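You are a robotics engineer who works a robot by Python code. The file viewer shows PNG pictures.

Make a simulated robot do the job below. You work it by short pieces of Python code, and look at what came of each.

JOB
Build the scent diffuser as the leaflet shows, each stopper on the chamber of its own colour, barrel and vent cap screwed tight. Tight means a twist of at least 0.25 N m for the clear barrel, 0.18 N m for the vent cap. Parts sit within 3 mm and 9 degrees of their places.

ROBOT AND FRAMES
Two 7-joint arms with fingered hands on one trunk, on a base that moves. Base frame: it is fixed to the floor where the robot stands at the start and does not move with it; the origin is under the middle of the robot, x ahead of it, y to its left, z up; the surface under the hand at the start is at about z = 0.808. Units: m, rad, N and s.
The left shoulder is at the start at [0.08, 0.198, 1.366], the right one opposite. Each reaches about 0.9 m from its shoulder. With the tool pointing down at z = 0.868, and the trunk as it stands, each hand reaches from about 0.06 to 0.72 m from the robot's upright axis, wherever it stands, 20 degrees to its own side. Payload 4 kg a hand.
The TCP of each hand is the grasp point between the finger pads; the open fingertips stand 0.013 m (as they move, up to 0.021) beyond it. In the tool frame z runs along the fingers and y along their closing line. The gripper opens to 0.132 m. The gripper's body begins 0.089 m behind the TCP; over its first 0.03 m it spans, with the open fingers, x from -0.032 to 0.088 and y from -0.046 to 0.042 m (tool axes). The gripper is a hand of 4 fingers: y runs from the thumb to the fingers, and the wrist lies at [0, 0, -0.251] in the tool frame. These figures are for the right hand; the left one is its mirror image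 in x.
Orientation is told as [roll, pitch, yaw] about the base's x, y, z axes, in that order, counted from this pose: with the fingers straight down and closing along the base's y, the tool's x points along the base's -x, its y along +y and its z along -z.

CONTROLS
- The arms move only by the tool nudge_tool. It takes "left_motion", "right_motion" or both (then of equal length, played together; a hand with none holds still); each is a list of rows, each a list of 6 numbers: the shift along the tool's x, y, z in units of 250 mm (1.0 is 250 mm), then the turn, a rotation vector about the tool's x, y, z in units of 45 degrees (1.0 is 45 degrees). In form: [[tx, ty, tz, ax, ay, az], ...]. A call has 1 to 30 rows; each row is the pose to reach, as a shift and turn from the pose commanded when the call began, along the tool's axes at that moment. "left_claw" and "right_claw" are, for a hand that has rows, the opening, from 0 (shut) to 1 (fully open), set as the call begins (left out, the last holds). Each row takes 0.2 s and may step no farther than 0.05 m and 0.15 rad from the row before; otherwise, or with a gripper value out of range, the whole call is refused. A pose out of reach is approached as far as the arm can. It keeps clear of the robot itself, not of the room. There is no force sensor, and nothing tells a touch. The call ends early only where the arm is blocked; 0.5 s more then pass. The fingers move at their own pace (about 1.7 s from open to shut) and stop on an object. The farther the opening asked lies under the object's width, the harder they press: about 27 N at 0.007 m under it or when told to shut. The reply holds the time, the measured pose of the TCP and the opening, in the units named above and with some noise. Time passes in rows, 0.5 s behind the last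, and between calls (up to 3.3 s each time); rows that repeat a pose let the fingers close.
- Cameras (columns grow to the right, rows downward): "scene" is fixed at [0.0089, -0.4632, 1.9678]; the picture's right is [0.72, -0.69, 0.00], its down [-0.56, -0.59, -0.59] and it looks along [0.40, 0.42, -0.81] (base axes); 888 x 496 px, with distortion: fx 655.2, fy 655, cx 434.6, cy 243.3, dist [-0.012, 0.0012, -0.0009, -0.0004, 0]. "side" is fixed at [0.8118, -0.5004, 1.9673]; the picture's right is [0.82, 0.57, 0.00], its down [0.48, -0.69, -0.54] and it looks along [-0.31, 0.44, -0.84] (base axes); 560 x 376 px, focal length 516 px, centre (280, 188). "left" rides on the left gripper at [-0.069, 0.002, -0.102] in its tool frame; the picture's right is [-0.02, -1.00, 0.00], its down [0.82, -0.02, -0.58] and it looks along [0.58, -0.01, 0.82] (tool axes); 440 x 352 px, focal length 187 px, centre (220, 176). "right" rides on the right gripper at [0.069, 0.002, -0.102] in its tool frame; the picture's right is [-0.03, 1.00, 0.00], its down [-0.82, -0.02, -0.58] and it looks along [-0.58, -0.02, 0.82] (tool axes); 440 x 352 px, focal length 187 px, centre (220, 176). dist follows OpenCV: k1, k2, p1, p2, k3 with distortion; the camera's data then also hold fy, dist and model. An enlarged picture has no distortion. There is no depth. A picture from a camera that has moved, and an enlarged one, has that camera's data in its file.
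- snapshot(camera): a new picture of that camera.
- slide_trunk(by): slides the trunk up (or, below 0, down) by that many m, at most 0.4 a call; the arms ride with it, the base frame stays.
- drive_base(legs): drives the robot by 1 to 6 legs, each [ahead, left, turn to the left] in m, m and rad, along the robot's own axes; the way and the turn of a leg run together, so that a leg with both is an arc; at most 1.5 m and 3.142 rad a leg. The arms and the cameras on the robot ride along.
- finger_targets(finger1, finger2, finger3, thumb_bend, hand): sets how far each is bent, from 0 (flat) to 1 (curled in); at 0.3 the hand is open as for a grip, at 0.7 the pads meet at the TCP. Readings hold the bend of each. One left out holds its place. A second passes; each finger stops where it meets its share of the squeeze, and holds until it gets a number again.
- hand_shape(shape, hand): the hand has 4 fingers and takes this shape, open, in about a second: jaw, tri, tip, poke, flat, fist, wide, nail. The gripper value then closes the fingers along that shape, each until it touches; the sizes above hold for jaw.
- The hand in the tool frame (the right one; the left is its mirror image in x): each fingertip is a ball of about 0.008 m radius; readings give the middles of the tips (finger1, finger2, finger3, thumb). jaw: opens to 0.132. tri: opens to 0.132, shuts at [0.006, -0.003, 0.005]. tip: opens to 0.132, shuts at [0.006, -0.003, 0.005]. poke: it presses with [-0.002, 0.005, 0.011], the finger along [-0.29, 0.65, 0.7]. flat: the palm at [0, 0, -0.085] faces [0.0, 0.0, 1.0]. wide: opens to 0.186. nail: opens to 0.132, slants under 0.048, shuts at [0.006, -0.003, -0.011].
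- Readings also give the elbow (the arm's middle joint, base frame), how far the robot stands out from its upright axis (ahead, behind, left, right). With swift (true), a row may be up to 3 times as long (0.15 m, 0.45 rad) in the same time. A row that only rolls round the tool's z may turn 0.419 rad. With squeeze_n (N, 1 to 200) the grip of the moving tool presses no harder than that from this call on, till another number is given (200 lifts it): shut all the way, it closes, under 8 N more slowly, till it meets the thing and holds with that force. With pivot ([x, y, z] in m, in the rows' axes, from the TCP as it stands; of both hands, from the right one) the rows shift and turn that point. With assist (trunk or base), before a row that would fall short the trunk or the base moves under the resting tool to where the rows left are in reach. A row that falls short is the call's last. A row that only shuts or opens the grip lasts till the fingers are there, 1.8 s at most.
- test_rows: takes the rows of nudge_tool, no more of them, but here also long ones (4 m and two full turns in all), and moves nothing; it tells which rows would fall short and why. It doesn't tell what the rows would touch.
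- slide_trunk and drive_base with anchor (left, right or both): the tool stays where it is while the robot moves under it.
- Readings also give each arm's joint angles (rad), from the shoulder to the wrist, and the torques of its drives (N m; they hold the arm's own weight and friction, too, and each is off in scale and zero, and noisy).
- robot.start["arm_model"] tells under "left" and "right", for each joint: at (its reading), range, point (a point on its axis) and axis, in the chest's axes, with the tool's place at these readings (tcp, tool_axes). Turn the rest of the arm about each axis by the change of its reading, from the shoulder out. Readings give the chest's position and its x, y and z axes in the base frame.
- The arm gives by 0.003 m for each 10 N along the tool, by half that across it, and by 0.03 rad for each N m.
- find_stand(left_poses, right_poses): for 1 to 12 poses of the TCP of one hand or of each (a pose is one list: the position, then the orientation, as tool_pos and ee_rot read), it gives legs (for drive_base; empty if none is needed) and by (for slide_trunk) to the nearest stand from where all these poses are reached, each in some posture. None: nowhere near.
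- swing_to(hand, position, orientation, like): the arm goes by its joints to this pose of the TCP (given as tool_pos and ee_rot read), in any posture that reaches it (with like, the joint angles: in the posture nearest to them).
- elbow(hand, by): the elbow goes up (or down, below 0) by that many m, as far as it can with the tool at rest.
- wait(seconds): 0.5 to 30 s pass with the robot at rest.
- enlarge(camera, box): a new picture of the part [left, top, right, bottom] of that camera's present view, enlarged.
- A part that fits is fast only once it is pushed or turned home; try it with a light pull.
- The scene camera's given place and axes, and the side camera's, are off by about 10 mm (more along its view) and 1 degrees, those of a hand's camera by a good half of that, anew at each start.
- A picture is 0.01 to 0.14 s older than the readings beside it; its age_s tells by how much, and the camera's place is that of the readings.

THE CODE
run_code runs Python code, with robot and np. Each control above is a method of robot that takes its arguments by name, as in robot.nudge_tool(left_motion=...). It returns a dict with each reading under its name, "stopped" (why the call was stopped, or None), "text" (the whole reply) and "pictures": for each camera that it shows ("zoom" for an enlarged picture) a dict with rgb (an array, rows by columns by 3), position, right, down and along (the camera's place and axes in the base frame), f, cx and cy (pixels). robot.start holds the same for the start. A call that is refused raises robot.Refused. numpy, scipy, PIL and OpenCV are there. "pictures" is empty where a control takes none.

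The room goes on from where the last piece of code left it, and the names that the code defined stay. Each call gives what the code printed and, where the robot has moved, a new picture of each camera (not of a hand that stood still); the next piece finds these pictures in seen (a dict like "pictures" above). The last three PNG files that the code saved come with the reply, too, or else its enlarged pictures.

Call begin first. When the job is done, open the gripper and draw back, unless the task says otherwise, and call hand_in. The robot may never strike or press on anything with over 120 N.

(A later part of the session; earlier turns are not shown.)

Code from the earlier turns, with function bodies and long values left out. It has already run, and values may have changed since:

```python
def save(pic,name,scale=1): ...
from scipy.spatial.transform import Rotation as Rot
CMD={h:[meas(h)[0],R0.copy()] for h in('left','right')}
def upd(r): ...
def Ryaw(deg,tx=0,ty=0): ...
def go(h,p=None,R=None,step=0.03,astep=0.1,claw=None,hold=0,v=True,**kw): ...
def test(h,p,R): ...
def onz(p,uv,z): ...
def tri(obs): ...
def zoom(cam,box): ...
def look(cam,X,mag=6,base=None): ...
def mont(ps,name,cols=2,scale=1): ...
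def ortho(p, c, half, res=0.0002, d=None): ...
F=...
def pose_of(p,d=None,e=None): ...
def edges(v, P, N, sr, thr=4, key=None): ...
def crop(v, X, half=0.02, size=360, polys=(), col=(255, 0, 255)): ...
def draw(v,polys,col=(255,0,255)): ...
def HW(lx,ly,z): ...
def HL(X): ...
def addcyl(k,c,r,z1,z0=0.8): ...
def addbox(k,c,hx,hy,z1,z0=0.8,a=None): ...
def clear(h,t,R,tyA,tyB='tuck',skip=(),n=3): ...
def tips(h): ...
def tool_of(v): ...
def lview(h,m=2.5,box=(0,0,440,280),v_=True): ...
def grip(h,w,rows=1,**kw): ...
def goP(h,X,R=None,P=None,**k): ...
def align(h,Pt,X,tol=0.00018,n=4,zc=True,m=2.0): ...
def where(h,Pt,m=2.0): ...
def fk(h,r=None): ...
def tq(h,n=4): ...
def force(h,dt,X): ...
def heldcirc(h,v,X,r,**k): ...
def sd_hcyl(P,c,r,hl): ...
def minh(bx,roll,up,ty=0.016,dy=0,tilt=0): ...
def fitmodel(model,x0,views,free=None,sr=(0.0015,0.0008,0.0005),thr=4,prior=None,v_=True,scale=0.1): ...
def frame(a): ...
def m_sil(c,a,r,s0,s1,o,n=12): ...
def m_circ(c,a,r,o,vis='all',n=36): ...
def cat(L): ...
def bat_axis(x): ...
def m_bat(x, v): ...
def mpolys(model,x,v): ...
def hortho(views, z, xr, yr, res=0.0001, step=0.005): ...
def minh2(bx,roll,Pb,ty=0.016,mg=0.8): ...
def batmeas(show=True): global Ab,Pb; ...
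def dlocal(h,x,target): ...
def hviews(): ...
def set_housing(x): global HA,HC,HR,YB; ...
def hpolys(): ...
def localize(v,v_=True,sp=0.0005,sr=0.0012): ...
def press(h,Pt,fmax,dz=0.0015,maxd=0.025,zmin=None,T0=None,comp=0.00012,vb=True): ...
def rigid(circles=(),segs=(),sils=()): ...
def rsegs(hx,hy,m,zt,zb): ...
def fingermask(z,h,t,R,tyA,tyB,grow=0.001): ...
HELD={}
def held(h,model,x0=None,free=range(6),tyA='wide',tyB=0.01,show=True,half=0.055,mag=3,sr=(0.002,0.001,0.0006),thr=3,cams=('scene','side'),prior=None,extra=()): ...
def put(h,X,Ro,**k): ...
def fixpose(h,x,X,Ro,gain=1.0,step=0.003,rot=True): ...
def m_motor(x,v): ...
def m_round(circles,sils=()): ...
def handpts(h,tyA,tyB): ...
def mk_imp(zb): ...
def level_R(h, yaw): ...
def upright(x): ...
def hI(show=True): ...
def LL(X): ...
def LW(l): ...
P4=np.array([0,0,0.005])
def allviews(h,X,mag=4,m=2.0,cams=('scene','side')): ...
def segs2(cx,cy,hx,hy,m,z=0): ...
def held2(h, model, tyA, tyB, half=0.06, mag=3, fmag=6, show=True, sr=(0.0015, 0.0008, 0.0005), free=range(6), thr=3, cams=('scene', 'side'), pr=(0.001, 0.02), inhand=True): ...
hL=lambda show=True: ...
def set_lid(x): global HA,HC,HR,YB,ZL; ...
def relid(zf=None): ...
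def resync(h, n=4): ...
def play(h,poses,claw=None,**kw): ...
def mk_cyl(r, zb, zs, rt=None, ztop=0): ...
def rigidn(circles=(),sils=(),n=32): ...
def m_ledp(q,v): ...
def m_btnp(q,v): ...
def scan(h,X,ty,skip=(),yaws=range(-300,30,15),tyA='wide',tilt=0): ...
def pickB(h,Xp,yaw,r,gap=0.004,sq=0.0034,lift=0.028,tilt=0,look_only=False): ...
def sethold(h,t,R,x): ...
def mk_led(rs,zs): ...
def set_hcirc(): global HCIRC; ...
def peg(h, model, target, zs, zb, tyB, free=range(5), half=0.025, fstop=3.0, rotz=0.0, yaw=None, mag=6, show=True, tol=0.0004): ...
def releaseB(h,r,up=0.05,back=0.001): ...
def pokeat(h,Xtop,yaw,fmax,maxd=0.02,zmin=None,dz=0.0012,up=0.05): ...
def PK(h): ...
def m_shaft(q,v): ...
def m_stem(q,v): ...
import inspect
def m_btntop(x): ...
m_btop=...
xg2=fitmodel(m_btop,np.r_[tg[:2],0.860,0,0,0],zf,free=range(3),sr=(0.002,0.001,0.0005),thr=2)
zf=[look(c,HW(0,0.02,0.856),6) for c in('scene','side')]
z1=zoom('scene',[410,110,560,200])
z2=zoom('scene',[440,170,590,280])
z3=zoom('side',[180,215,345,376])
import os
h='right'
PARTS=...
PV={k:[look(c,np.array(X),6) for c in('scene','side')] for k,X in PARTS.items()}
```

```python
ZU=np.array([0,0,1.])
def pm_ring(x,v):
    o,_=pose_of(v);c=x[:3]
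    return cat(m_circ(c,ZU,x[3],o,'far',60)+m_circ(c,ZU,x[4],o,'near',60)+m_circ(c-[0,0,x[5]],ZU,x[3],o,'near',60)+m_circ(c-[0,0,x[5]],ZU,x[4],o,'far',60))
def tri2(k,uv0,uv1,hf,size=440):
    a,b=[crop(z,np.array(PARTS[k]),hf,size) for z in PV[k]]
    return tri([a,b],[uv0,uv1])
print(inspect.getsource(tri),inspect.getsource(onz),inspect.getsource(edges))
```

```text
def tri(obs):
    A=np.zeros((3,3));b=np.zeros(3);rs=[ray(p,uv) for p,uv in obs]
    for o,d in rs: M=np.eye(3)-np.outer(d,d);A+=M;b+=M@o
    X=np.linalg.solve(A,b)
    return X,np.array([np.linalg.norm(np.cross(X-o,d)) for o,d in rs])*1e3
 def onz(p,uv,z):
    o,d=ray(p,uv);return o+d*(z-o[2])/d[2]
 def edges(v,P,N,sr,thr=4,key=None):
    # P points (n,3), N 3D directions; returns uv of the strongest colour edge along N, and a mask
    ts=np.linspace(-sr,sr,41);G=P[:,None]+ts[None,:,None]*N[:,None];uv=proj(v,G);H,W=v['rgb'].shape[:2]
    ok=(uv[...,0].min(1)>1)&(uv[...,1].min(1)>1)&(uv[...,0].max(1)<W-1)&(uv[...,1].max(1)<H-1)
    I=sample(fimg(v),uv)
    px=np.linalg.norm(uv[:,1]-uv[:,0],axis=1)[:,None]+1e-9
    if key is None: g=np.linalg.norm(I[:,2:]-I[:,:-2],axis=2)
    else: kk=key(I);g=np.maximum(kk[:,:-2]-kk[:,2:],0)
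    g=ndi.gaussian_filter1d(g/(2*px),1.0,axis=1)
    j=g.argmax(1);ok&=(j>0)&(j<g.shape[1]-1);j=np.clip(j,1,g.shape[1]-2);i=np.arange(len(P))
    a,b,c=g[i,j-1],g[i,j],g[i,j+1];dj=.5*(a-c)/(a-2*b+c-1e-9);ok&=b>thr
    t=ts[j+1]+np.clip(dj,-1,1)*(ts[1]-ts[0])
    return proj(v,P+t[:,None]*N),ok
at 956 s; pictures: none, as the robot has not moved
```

```python
def tri2(k,uv0,uv1,hf,size=440):
    a,b=[crop(z,np.array(PARTS[k]),hf,size) for z in PV[k]]
    X,e=tri([(a,uv0),(b,uv1)]);print(k,np.round(X*1e3,1),np.round(e,2));return X
Xr=tri2('ring',(210,210),(227,204),0.045)
xr=fitmodel(pm_ring,np.r_[Xr,0.0283,0.0238,0.003],PV['ring'],sr=(0.0012,0.0008,0.0005))
def pm_disc(x,v):
    o,_=pose_of(v);c=x[:3]
    return cat(m_circ(c,ZU,x[3],o,'far',60)+m_circ(np.r_[c[:2],x[4]],ZU,x[3],o,'near',60)+m_sil(c,ZU,x[3],x[4]-c[2]+0.002,-0.002,o,8))
Xf=tri2('foam',(225,157),(267,197),0.035)
xf=fitmodel(pm_disc,np.r_[Xf,0.023,0.808],PV['foam'],free=range(4),sr=(0.0015,0.0008,0.0005),thr=2)
Xb=tri2('barrel',(240,118),(269,176),0.07)
def pm_bring(x,v):
    o,_=pose_of(v);c=x[:3]
    return cat(m_circ(c,ZU,x[3],o,'all',60)+m_circ(c,ZU,x[4],o,'near',60))
xb=fitmodel(pm_bring,np.r_[Xb,0.0243,0.017],PV['barrel'],sr=(0.0015,0.0008,0.0005))
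Xc=tri2('cart',(243,133),(235,167),0.05)
mont([draw(crop(z,x[:3],hf,440),mpolys(m,x,z)) for k,hf,m,x in [('ring',0.035,pm_ring,xr),('foam',0.035,pm_disc,xf),('barrel',0.04,pm_bring,xb)] for z in PV[k]],'a.png',4)
mont([crop(z,np.r_[Xc[:2],0.845],0.042,880) for z in PV['cart']],'b.png',2)
mont([crop(z,np.r_[xb[:2],0.853],0.06,880) for z in PV['barrel']],'c.png',2)
```

```text
ring [ 464.5 -152.1  821.6] [0.3 0.3]
fit [ 464.74 -152.34  820.59   28.56   23.84   -0.39] n [108, 106] inl 0.91
foam [ 455.8 -234.2  821.6] [0.08 0.08]
fit [ 455.83 -234.29  822.7    22.55  808.  ] n [66, 64] inl 0.55
barrel [ 577.4 -238.1  897.6] [0.29 0.29]
fit [ 577.26 -237.98  896.93   23.99   16.9 ] n [83, 82] inl 0.92
cart [ 553.4 -167.8  879.3] [0.31 0.31]
at 956 s; pictures: a.png, b.png, c.png
```

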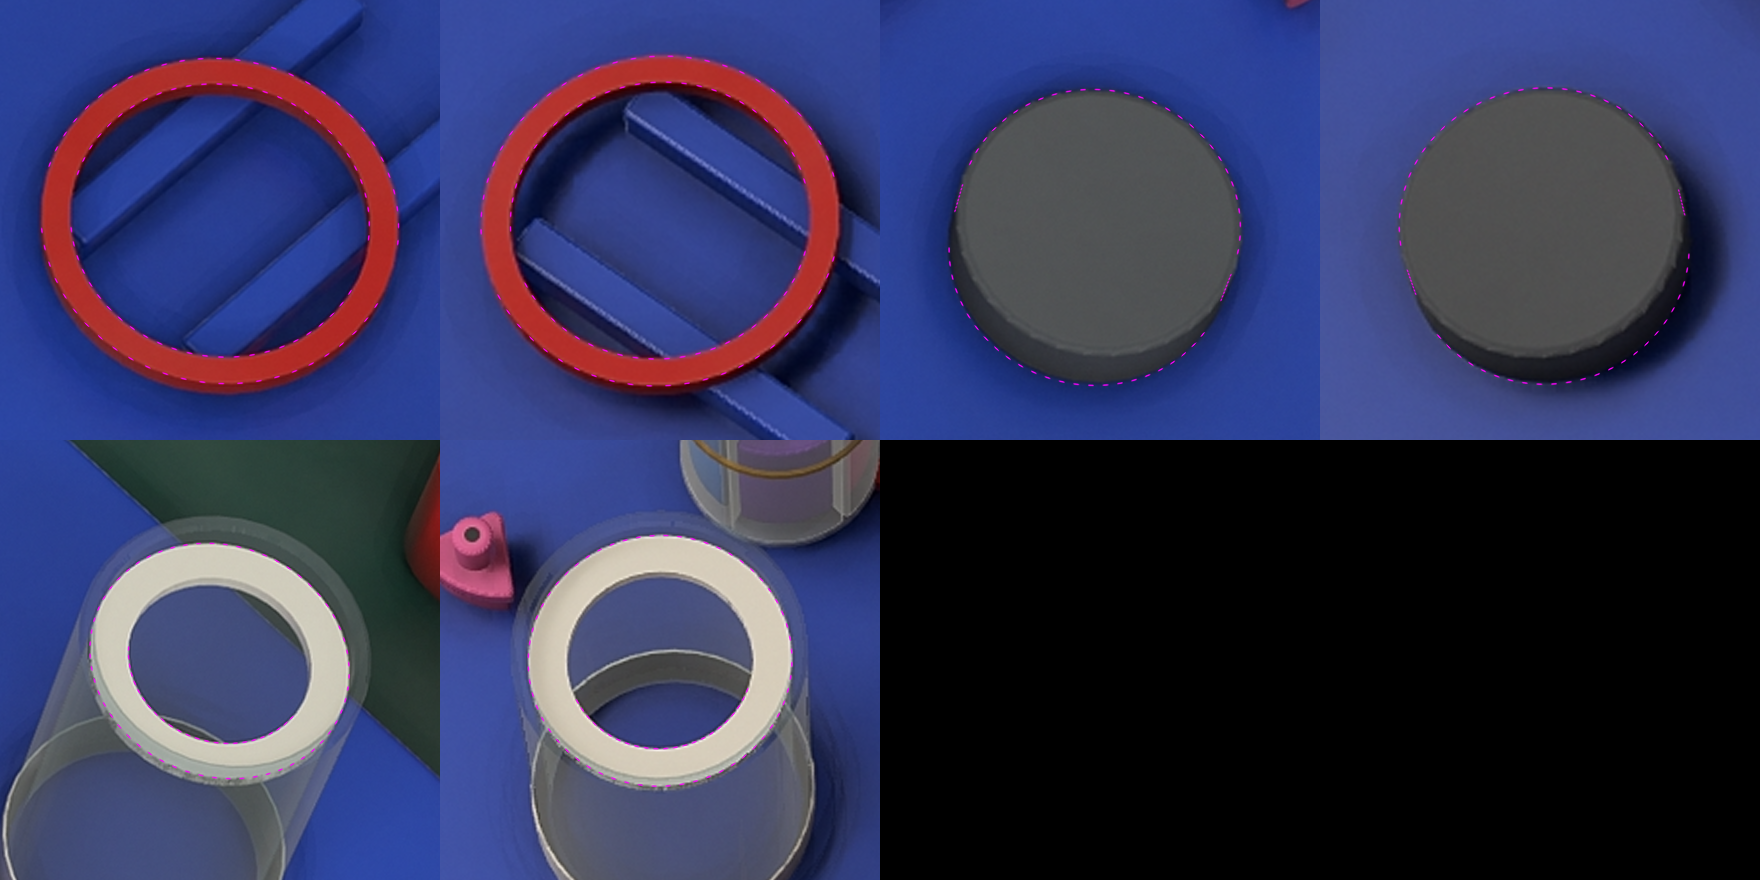

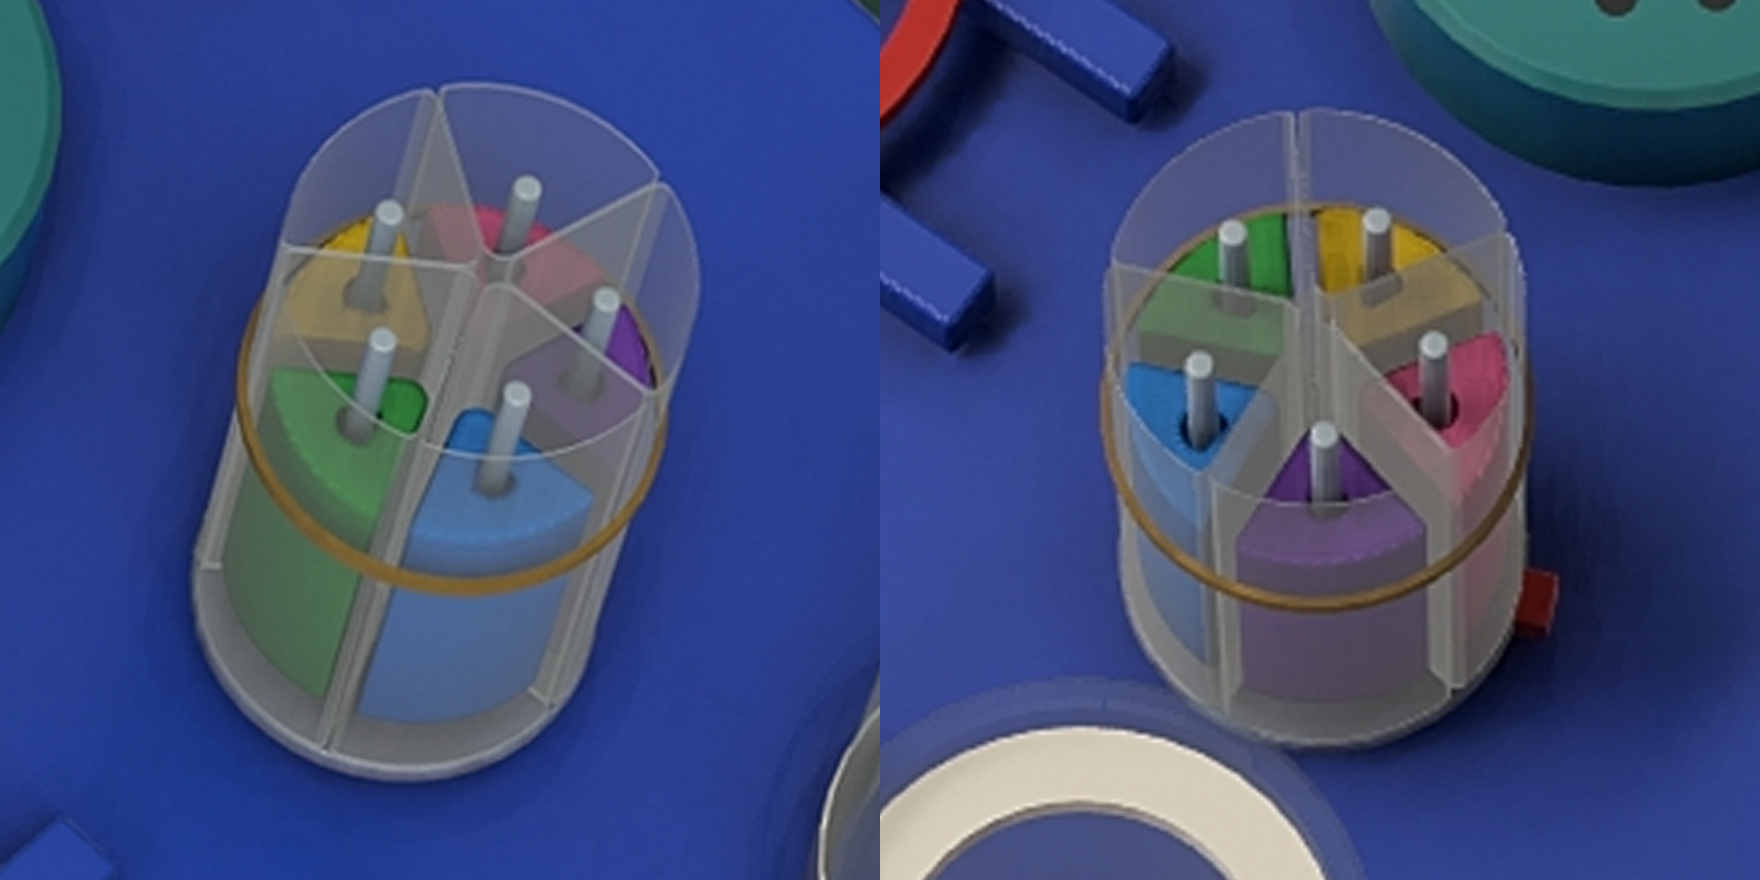

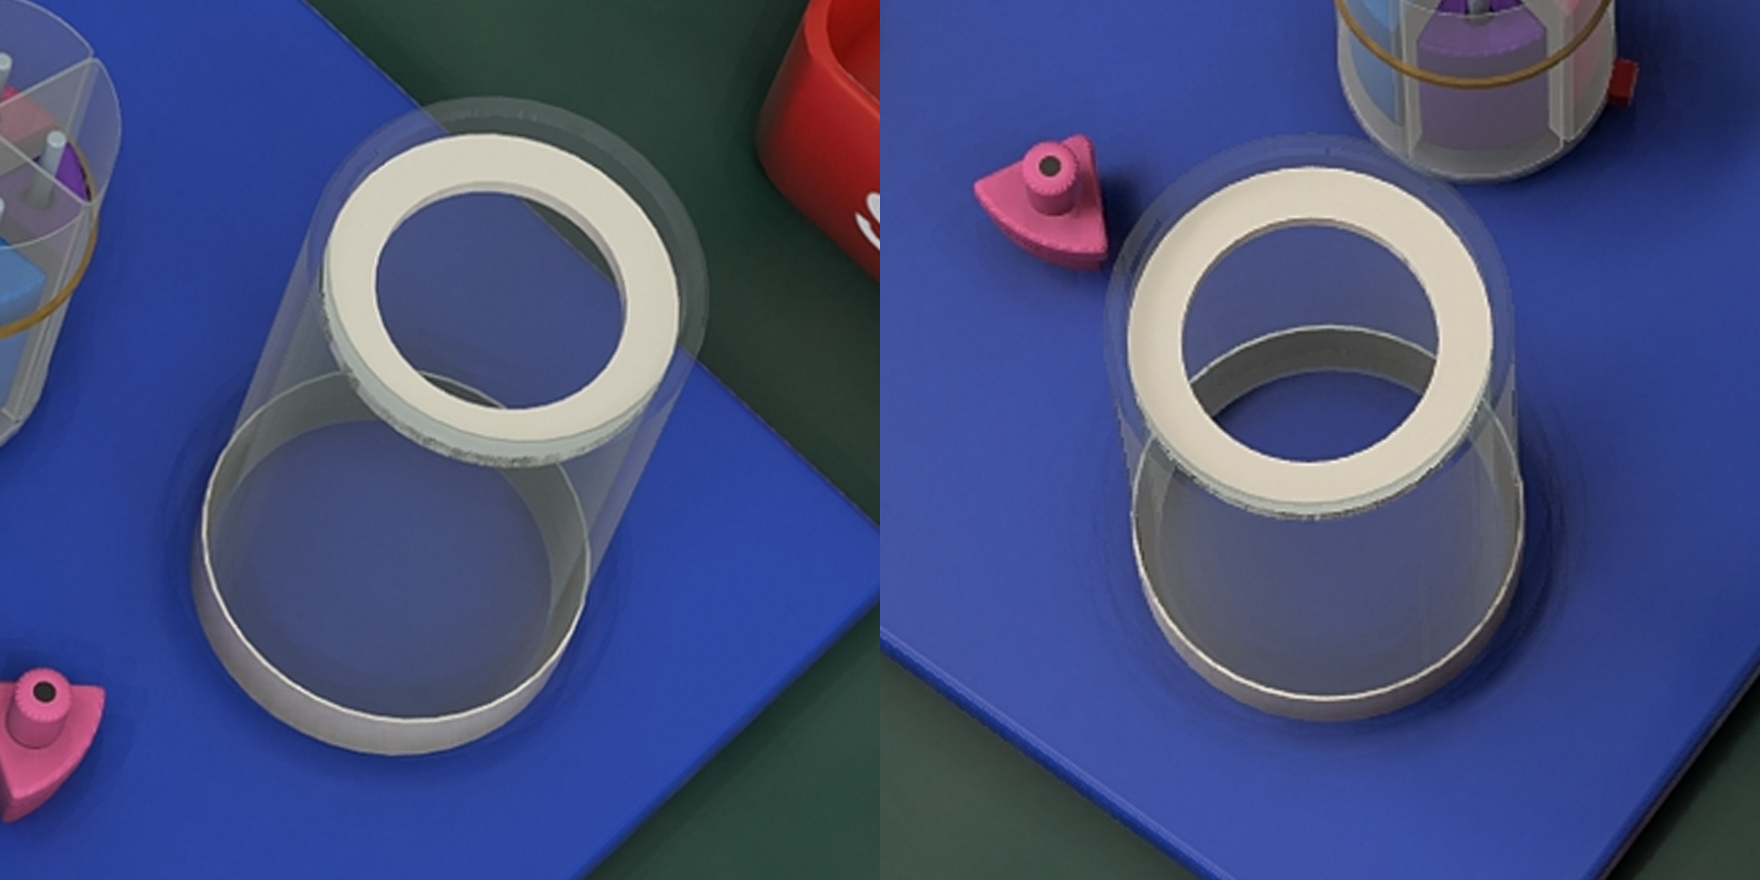

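```python
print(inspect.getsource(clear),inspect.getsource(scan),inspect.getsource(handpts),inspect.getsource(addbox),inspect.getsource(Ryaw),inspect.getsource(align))
# rails
a=crop(PV['ring'][0],np.array(PARTS['ring']),0.045,440);b=crop(PV['ring'][1],np.array(PARTS['ring']),0.045,440)
for p,q in [((300,20),(372,373)),((322,42),(357,395))]: pass
for z_ in (0.815,0.8176):
    mont([ortho(v,np.array([0.48,-0.152]),z_,0.05) if False else crop(v,np.array([0.48,-0.152,0.815]),0.05,700) for v in PV['ring']],'a.png',2)
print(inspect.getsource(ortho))
```

```text
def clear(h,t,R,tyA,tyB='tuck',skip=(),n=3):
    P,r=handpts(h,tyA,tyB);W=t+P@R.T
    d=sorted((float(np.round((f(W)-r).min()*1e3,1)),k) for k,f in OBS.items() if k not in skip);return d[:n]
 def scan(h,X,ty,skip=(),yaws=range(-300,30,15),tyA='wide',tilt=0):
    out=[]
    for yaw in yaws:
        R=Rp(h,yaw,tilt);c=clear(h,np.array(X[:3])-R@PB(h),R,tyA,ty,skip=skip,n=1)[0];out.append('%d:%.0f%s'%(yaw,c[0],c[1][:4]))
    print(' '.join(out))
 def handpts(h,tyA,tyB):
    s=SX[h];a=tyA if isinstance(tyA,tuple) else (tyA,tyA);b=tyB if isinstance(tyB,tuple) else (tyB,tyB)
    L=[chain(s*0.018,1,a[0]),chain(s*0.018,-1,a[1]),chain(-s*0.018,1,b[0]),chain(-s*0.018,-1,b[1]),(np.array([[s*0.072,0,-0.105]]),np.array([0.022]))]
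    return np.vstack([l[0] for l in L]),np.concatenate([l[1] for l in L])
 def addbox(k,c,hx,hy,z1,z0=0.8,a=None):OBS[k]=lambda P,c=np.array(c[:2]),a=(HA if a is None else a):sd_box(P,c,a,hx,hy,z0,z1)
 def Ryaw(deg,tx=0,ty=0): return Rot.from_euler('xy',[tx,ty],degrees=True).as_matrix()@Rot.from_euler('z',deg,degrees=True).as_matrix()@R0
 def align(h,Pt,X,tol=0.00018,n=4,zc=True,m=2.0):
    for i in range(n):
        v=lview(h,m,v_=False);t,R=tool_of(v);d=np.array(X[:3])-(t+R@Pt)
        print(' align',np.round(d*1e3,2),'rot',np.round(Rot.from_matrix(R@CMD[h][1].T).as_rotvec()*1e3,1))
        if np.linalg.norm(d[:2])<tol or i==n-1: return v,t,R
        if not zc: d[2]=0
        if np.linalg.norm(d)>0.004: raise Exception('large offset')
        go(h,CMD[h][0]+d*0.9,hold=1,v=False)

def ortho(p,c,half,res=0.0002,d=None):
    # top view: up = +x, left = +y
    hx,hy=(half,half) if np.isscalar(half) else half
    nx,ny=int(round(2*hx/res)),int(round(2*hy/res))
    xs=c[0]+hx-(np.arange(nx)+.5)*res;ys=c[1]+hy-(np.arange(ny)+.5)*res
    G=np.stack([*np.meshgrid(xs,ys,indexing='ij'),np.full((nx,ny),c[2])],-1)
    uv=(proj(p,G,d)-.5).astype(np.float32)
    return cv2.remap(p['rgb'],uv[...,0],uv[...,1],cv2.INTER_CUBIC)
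at 956 s; pictures: a.png
```

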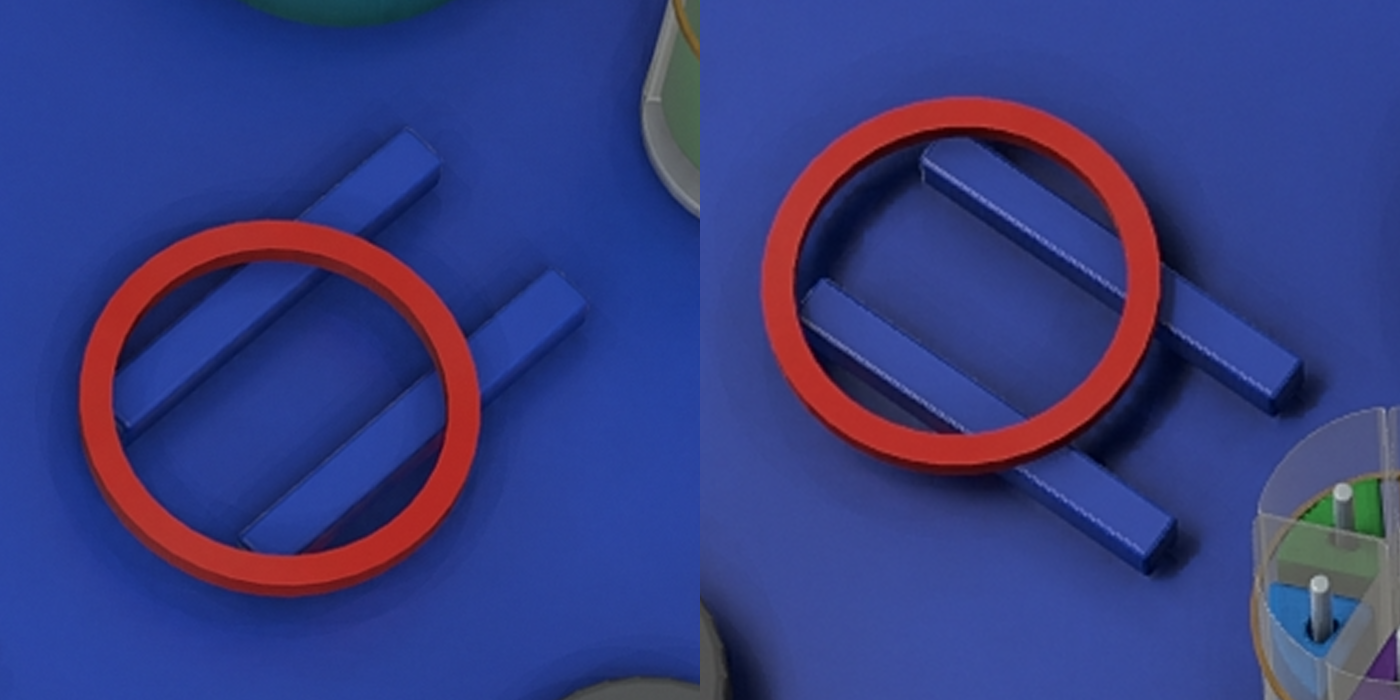

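```python
a,b=[crop(v,np.array([0.48,-0.152,0.815]),0.05,700) for v in PV['ring']]
for p,q in [((408,127),(603,360)),((441,162),(574,397)),((556,268),(476,518)),((588,303),(447,557)),((240,542),(126,279)),((127,425),(221,160))]:
    X,e=tri([(a,p),(b,q)]);print(np.round(X*1e3,1),np.round(e,2))
def pm_ring2(x,v):
    o,_=pose_of(v);c=x[:3];a=np.array([x[6],x[7],1.]);a/=np.linalg.norm(a)
    return cat(m_circ(c,a,x[3],o,'far',60)+m_circ(c,a,x[4],o,'near',60)+m_circ(c-a*x[5],a,x[3],o,'near',60)+m_circ(c-a*x[5],a,x[4],o,'far',60))
xr=fitmodel(pm_ring2,np.r_[xr[:2],0.8208,0.0285,0.0238,0.0035,0,0],PV['ring'],sr=(0.0006,0.0005,0.0004))
mont([draw(crop(z,xr[:3],0.035,700),mpolys(pm_ring2,xr,z)) for z in PV['ring']],'a.png',2)
addcyl('foam',xf[:2],0.0228,0.8235);addcyl('barrel',xb[:2],0.0275,0.905);addcyl('cart',Xc[:2],0.021,0.880);addcyl('cap',np.array([0.5383,-0.0934]),0.0295,0.832)
for k in ['blue','yel','grn','pur','pink']: addcyl(k,F[k][:2],0.005,0.833);addcyl(k+'b',F[k][:2],0.013,0.822)
addbox('railR0',[0.481,-0.1375],0.034,0.004,0.8176,a=0.);addbox('railR1',[0.481,-0.1675],0.034,0.004,0.8176,a=0.)
def scan4(h,X,ty,skip=(),yaws=range(-300,30,15)):
    out=[]
    for yaw in yaws:
        R=Ryaw(yaw);c=clear(h,np.array(X[:3])-R@P4,R,ty,ty,skip=skip,n=1)[0];out.append('%d:%.0f%s'%(yaw,c[0],c[1][:5]))
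    print(' '.join(out))
print(P4)
scan4('left',np.r_[xr[:2],0.819],0.037,skip=('matR',),yaws=range(-270,-60,10))
scan4('left',HW(0,-0.036,0.8605),0.037,skip=('lidin',),yaws=range(-270,-60,10))
```

```text
[ 510.9 -133.2  816.6] [0.08 0.08]
[ 510.7 -140.1  816. ] [0.19 0.19]
[ 510.3 -163.4  816.9] [0.26 0.26]
[ 510.1 -170.2  815.8] [0.22 0.22]
[ 447.2 -162.   815.2] [0.39 0.39]
[ 447.7 -139.1  816.6] [0.12 0.12]
fit [ 464.69 -152.29  821.17   28.35   24.03    4.55   -0.8     0.21] n [103, 100] inl 0.78
[0.    0.    0.005]
-270:-7railR -260:-7railR -250:-1railR -240:-0railR -230:-6railR -220:-7railR -210:-4railR -200:2railR -190:7railR -180:9foam -170:6foam -160:2railR -150:-4railR -140:-7railR -130:-6railR -120:0railR -110:-1railR -100:-7railR -90:-7railR -80:-7railR -70:-1railR
-270:10colla -260:10colla -250:8ledin -240:3ledin -230:1ledin -220:4ledin -210:9ledin -200:7ledin -190:2ledin -180:1ledin -170:5ledin -160:10colla -150:10colla -140:10colla -130:10colla -120:10colla -110:10colla -100:10colla -90:10colla -80:10colla -70:8ledin
at 956 s; pictures: a.png
```

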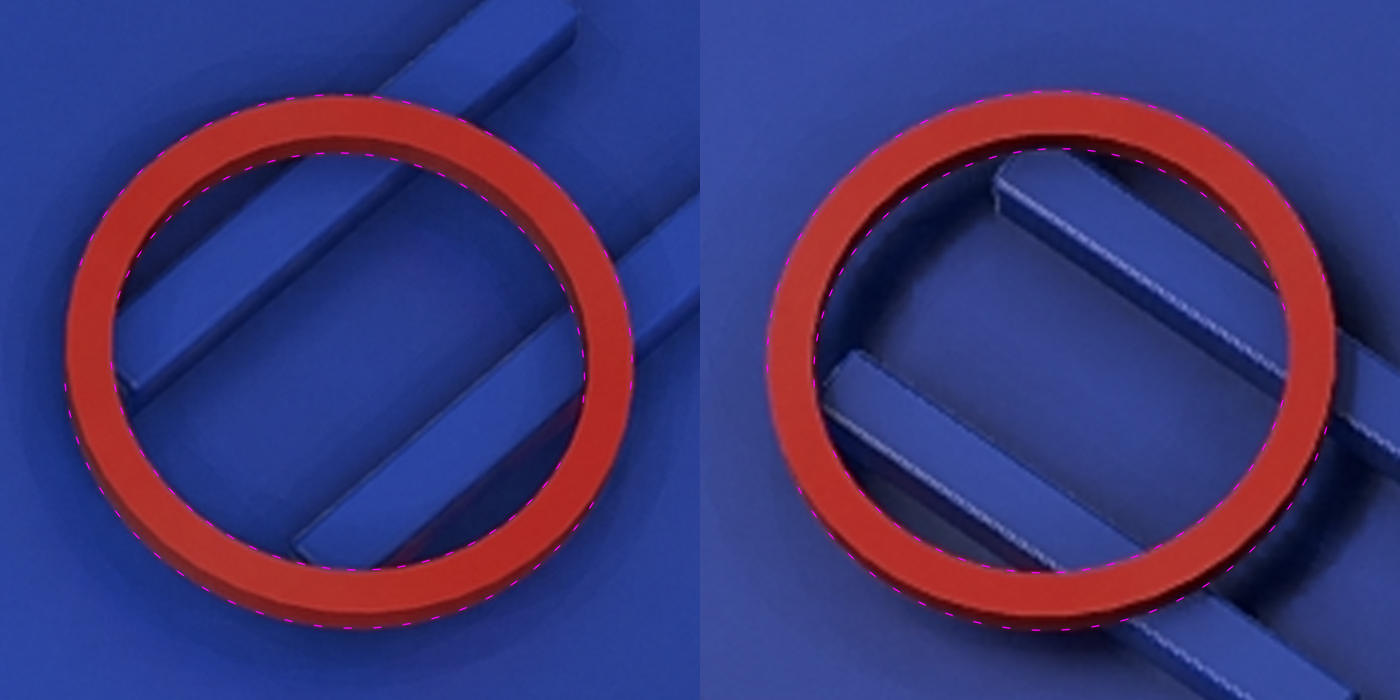

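```python
h='left'
m_ring=rigidn([((0,0,0),.0284,'far'),((0,0,0),.024,'near'),((0,0,-.0043),.0284,'near'),((0,0,-.0043),.024,'far')],[],60)
Xp=np.r_[xr[:2],0.8192]
print(test(h,Xp+[0,0,0.005],Ryaw(-180)))
go(h,[0.465,-0.10,0.97],Ryaw(-180),claw=0.060/0.132)
goP(h,Xp+[0,0,0.06],Ryaw(-180),P4,hold=2)
print(np.round(tips(h)*1e3,1))
v=lview(h,2)
goP(h,Xp+[0,0,0.018],Ryaw(-180),P4,step=0.01,hold=2)
v,t,R=align(h,P4,Xp+[0,0,0.018],tol=0.0004,n=3)
mont([draw(v,mpolys(m_ring,np.r_[xr[:3],0,0,0],v))]+[crop(look(c,Xp,5),Xp,0.07,500) for c in('scene','side')],'a.png',2)
```

```text
every row is in reach
left fingertips at the last pose, as now bent (base frame): [[0.446, -0.226, 0.822], [0.482, -0.226, 0.822], [0.483, -0.078, 0.821], [0.446, -0.078, 0.821]]
left p [ 0.4666 -0.1009  0.9715] err mm [ 1.6 -0.9  1.5] rot err mrad [-0.  2.  3.] w 0.06 q [-0.66  0.06  1.23  0.56  0.88 -2.36 -0.03]
left p [ 0.4642 -0.1533  0.8863] err mm [-0.5 -1.   2.1] rot err mrad [-3.  0. -6.] w 0.06 q [-0.74  0.26  0.86  0.53  0.68 -2.02 -0.17]
[[-17.9  37.9   5.4]
 [ 18.3  38.1   4.9]
 [ 18.  -37.6   5.3]
 [-18.9 -37.8   4.9]]
loc [-0.45 -0.06 -0.29 -0.72  0.62  0.  ] n 50 3 med 0.099
tool by vision - cmd [-0.31 -1.46  2.58] [-2.8  0.4 -5.1]
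left p [ 0.4652 -0.1517  0.8457] err mm [0.5 0.6 3.5] rot err mrad [-2.  0. -6.] w 0.06 q [-0.74  0.3   0.74  0.52  0.6  -1.88 -0.24]
 align [-0.21  0.28 -2.91] rot [-2.5  0.6 -5. ]
at 963 s; pictures: scene, left, side, a.png
```

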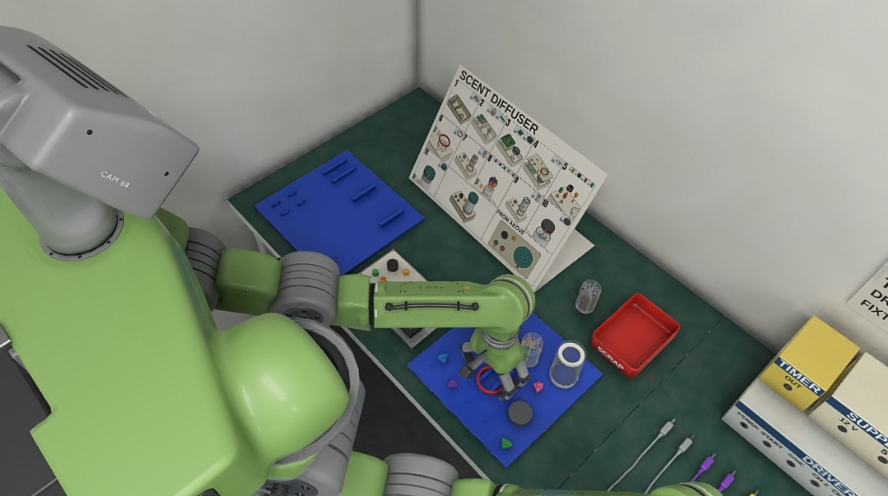

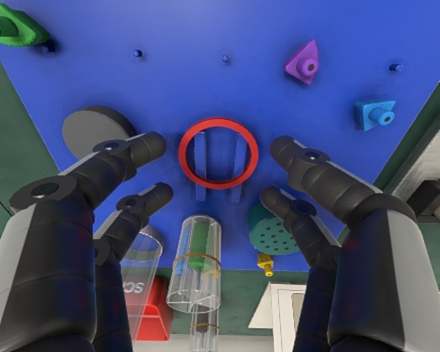

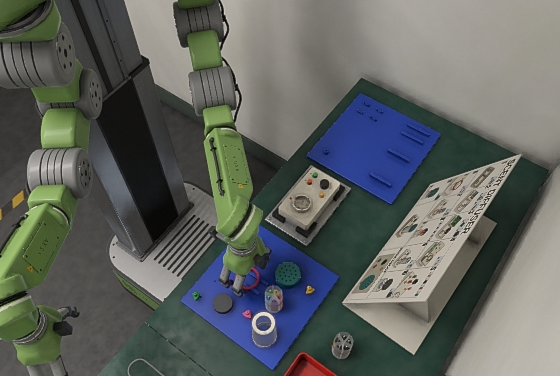

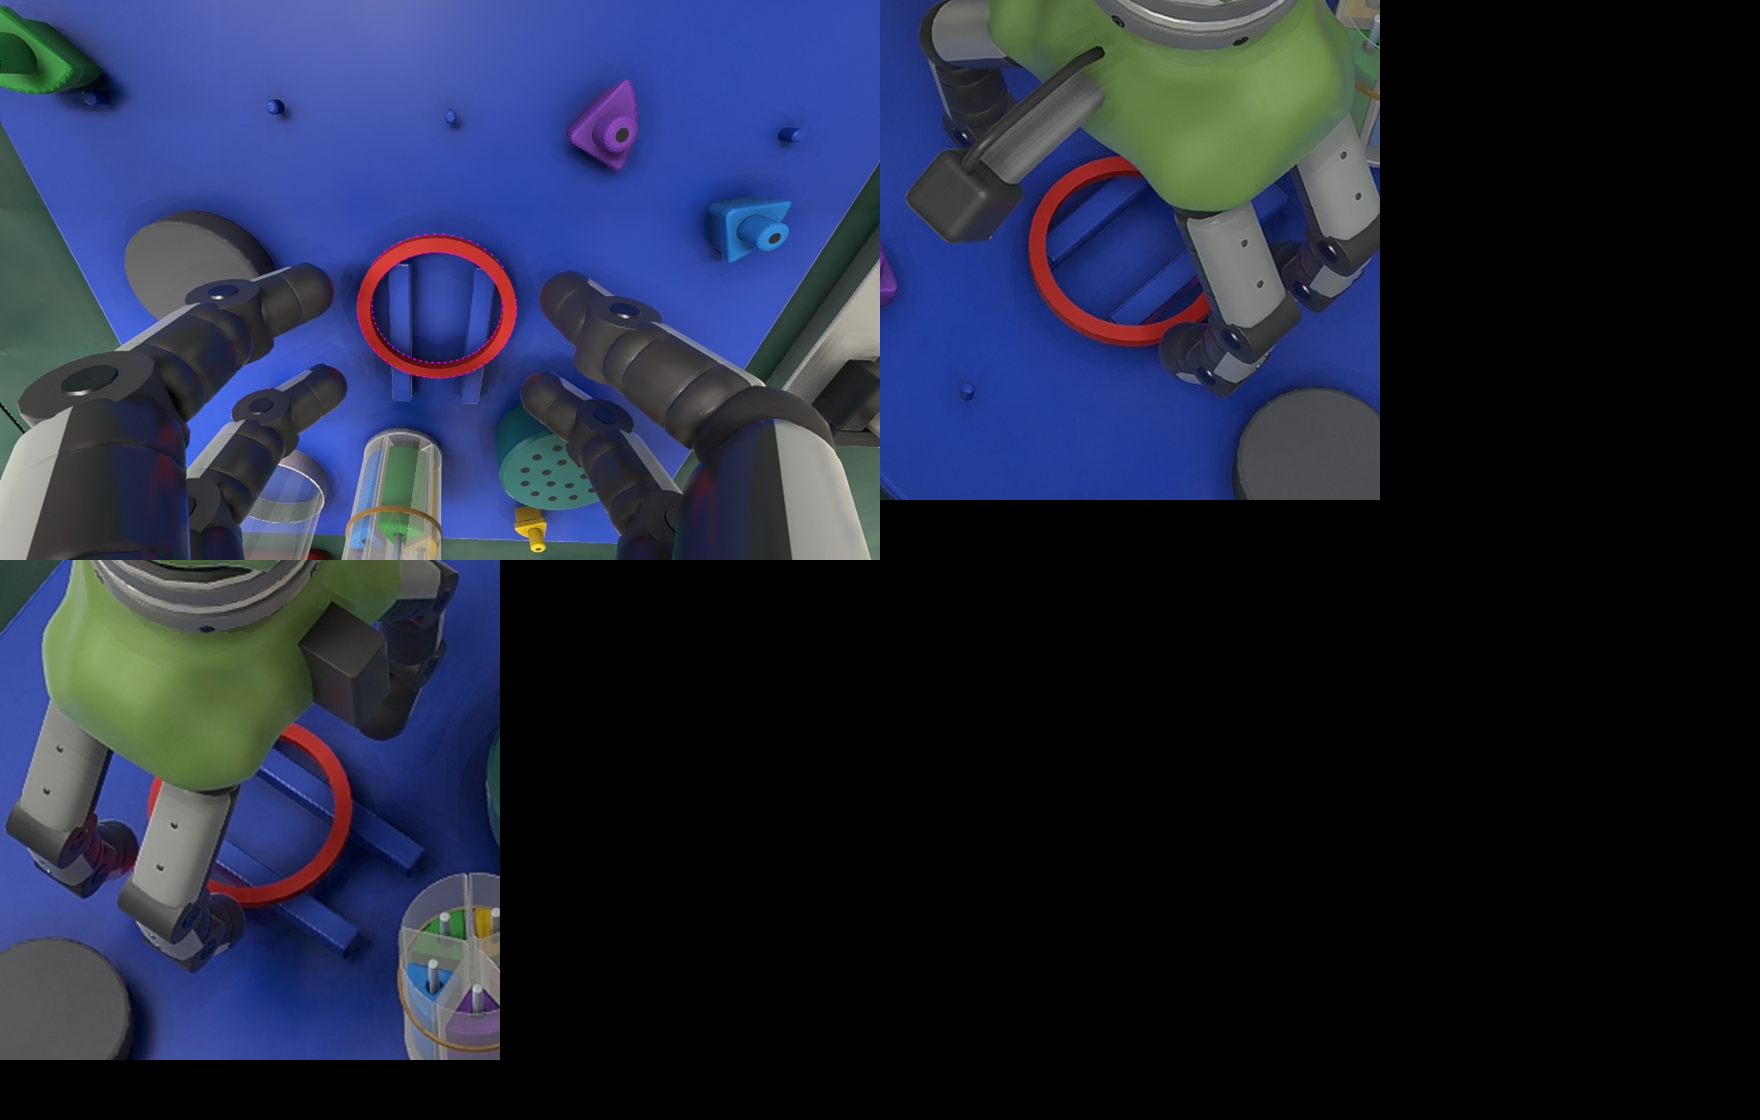

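```python
go(h,CMD[h][0]+[0,0,-0.018],step=0.004,hold=1,v=False)
for i in range(4):
    v=lview(h,2,v_=False);t,R=tool_of(v);d=Xp-(t+R@P4);print(np.round(d*1e3,2),np.round(Rot.from_matrix(R@CMD[h][1].T).as_rotvec()*1e3,1))
    if np.abs(d).max()<0.0005: break
    go(h,CMD[h][0]+0.8*d,step=0.002,hold=1,v=False)
grip(h,0.036,rows=5,squeeze_n=10)
v=lview(h,2,v_=False);t,R=tool_of(v);sethold(h,t,R,np.r_[xr[:3],0,0,0]);print(HELD[h][0])
go(h,CMD[h][0]+[0,0,0.02],step=0.003,hold=2,v=False)
x,t,R=held2(h,m_ring,0.031,0.031,half=0.045,mag=2)
```

```text
[ 0.47  0.57 -1.72] [-2.8 -1.2 -5.3]
[ 0.11  0.25 -0.41] [-3.7  0.2 -5.8]
tips [[-18.7, 27.9, 4.3], [17.3, 24.3, 3.5], [18.4, -27.4, 4.5], [-18.9, -26.8, 4.4]] w 0.0408
[-0.0003 -0.0006  0.0034]
held [  -0.14 -261.53  841.99] ang [-0.17  0.43  1.05] | fixed-hand [-0.1  -0.07 -0.08] slip [ 0.63  0.83 -0.77] [-0.16 -0.45 -0.  ] lag [-0.69 -0.74  1.86]
at 969 s; pictures: scene, left, side, a.png
```

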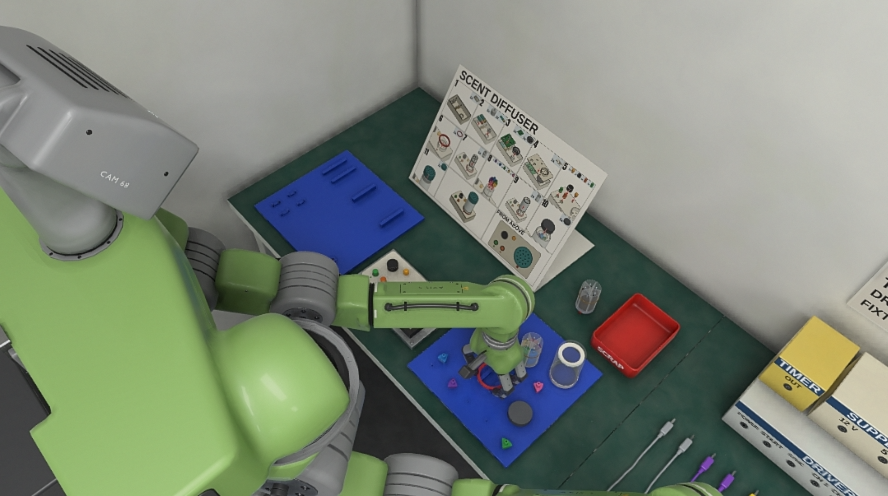

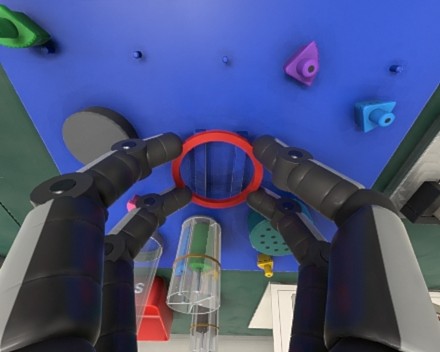

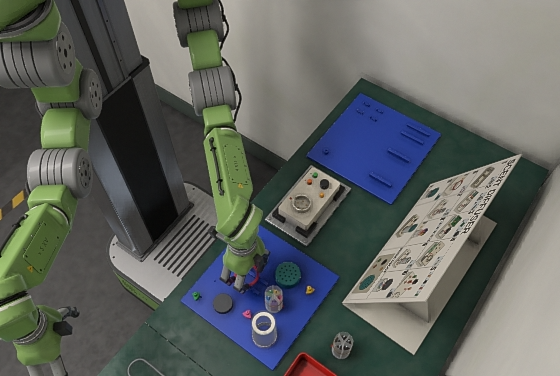

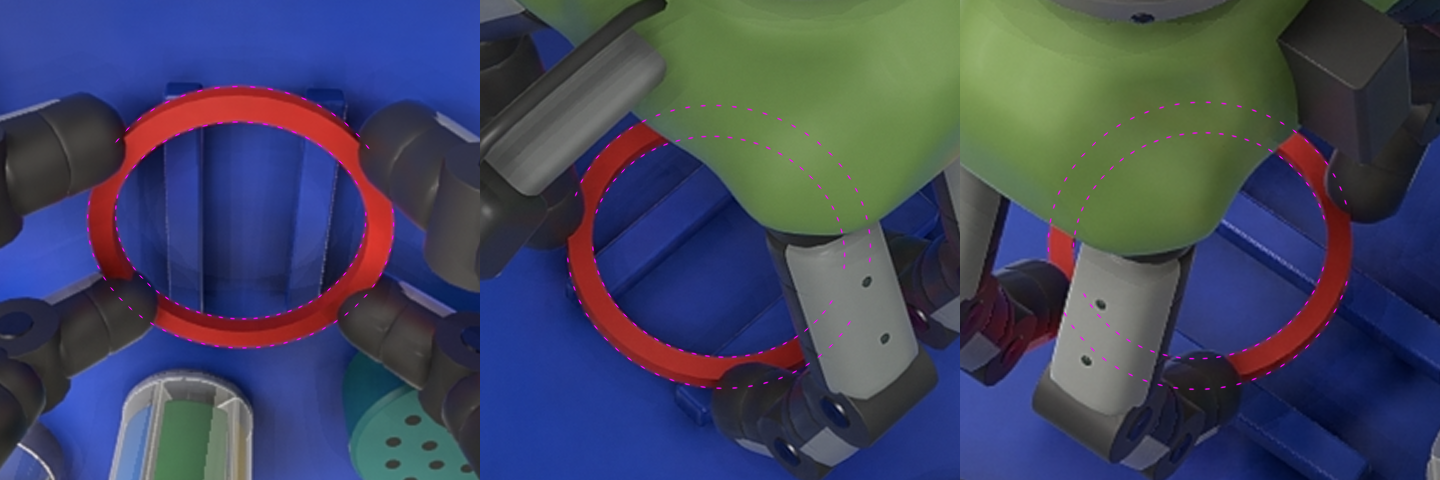

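```python
print(np.round(tips(h)*1e3,1),HELD[h][0])
go(h,CMD[h][0]+[0,0,0.06],step=0.01,v=False)
CC=HW(0,-0.036,0)
put(h,np.r_[CC[:2],0.90],level_R(h,-150),step=0.02,astep=0.06,hold=1)
put(h,np.r_[CC[:2],0.875],level_R(h,-150),step=0.006,hold=2,v=False)
x,t,R=held2(h,m_ring,0.028,0.028,half=0.045,mag=2)
print(np.round(tips(h)*1e3,1),HELD[h][0])
```

```text
[[-18.7  27.9   4.3]
 [ 17.6  24.8   5.5]
 [ 18.4 -27.4   4.5]
 [-18.9 -26.8   4.4]] [0.0004 0.0002 0.0026]
left p [0.4681 0.0734 0.9043] err mm [-0.   0.8  1.7] rot err mrad [-9.  2. -3.] w 0.0408 q [-0.31 -0.37  1.34  0.8   0.78 -2.21  0.04]
held [  0.23 -36.62 876.76] ang [-0.35  0.57 31.08] | fixed-hand [-0.03 -0.21  0.33] slip [ 0.3   0.05 -0.01] [-0.02 -0.23 -0.  ] lag [-0.02 -0.5   1.42]
[[-17.   28.    4.4]
 [ 18.3  24.9   5.1]
 [ 18.1 -28.    4.1]
 [-18.9 -26.8   4.4]] [0.0007 0.0003 0.0026]
at 976 s; pictures: scene, left, side, a.png
```

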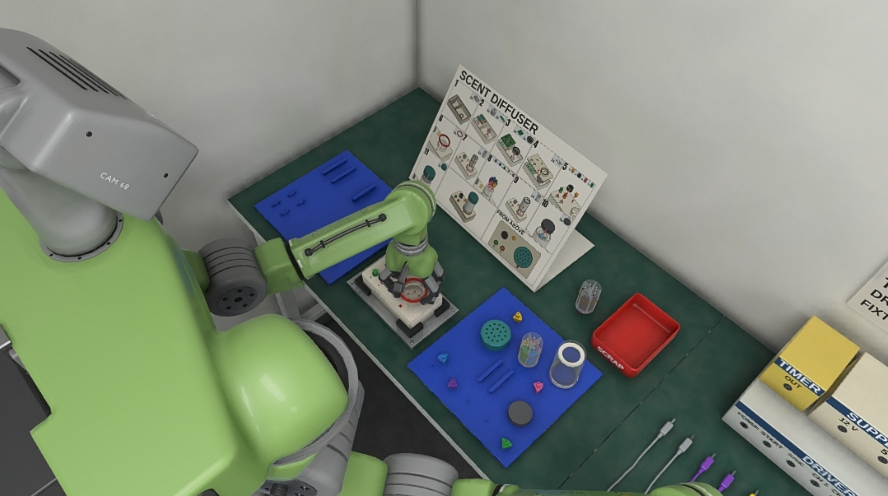

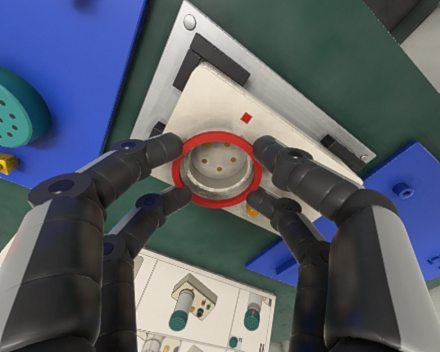

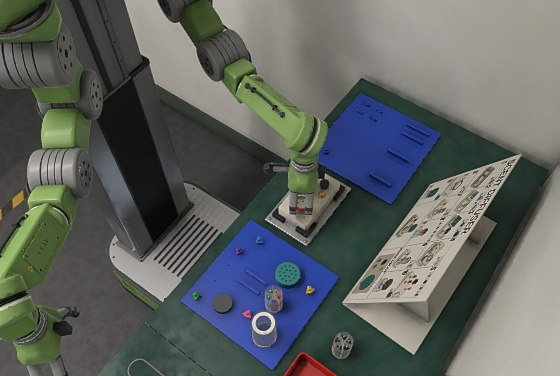

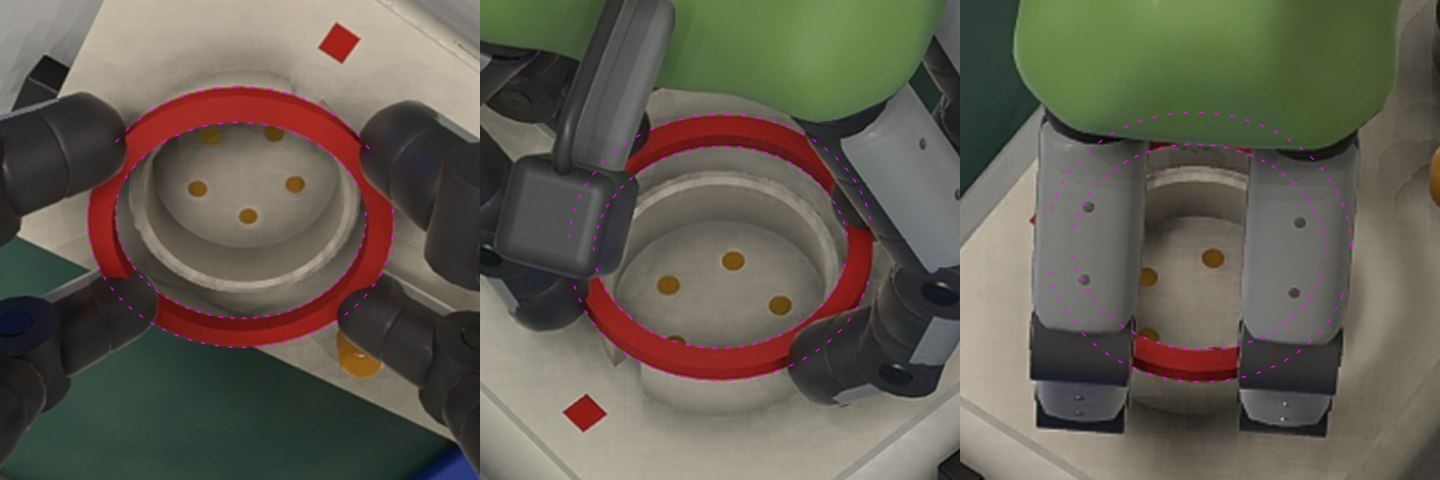

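```python
def lower4(h,model,target,zs,ty,half=0.045,mag=2,fstop=3.0,rot=0.0,inhand=True,zb=0.0,cams=('scene','side'),free=range(6),gain=0.8,x=None,Ro=None,T0=None):
    def m(show): return held2(h,model,ty[0] if isinstance(ty,list) else ty,ty[1] if isinstance(ty,list) else ty,half=half,mag=mag,show=show,inhand=inhand,cams=cams,free=free)[0]
    def end(x): return x[:3]+zb*Rot.from_rotvec(x[3:6]).as_matrix()[:,2]
    if x is None: x=m(False)
    for z in zs:
        d=np.r_[(np.array(target[:2])-end(x)[:2])*gain,z-x[2]]
        if z>rot: fixpose(h,x,x[:3]+d+np.r_[end(x)[:2]-x[:2],0],upright(x) if Ro is None else Ro)
        else: go(h,CMD[h][0]+d,step=0.002,hold=1,v=False)
        x=m(True)
        if T0 is None: T0=tq(h,3);Fz=np.zeros(3)
        else: Fz=force(h,tq(h,2)-T0,x)
        print('   z %.1f off %s F %s'%(z*1e3,np.round((end(x)[:2]-target[:2])*1e3,2),np.round(Fz,1)))
        if Fz[2]<-fstop: print('   stop');break
    return x,T0
x,T0=lower4(h,m_ring,CC,[0.872,0.870,0.8695],0.028,rot=0.871,x=x)
```

```text
held [  0.17 -36.21 871.82] ang [ 0.17  0.04 31.08] | fixed-hand [ 0.13 -0.13 -0.04] slip [-0.04 -0.01 -0.1 ] [ 0.03 -0.34  0.  ] lag [-0.03 -0.66  1.51]
   z 872.0 off [ 0.16 -0.21] F [0. 0. 0.]
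held [ -0.46 -35.2  870.04] ang [ 1.08 -0.82 31.05] | fixed-hand [-0.34 -0.33  1.18] slip [ 0.66 -0.2   1.34] [0.94 0.81 0.02] lag [-0.54 -0.13  1.66]
   z 870.0 off [-0.44  0.81] F [-0.3  0.2  0.5]
held [  0.28 -36.25 869.43] ang [-0.24 -0.93 31.01] | fixed-hand [-0.07  0.07 -0.06] slip [-0.68  0.1  -1.08] [-1.3   0.17 -0.01] lag [ 0.11 -0.5   1.76]
   z 869.5 off [ 0.27 -0.25] F [-0.1  0.1 -0. ]
at 980 s; pictures: scene, left, side, a.png
```

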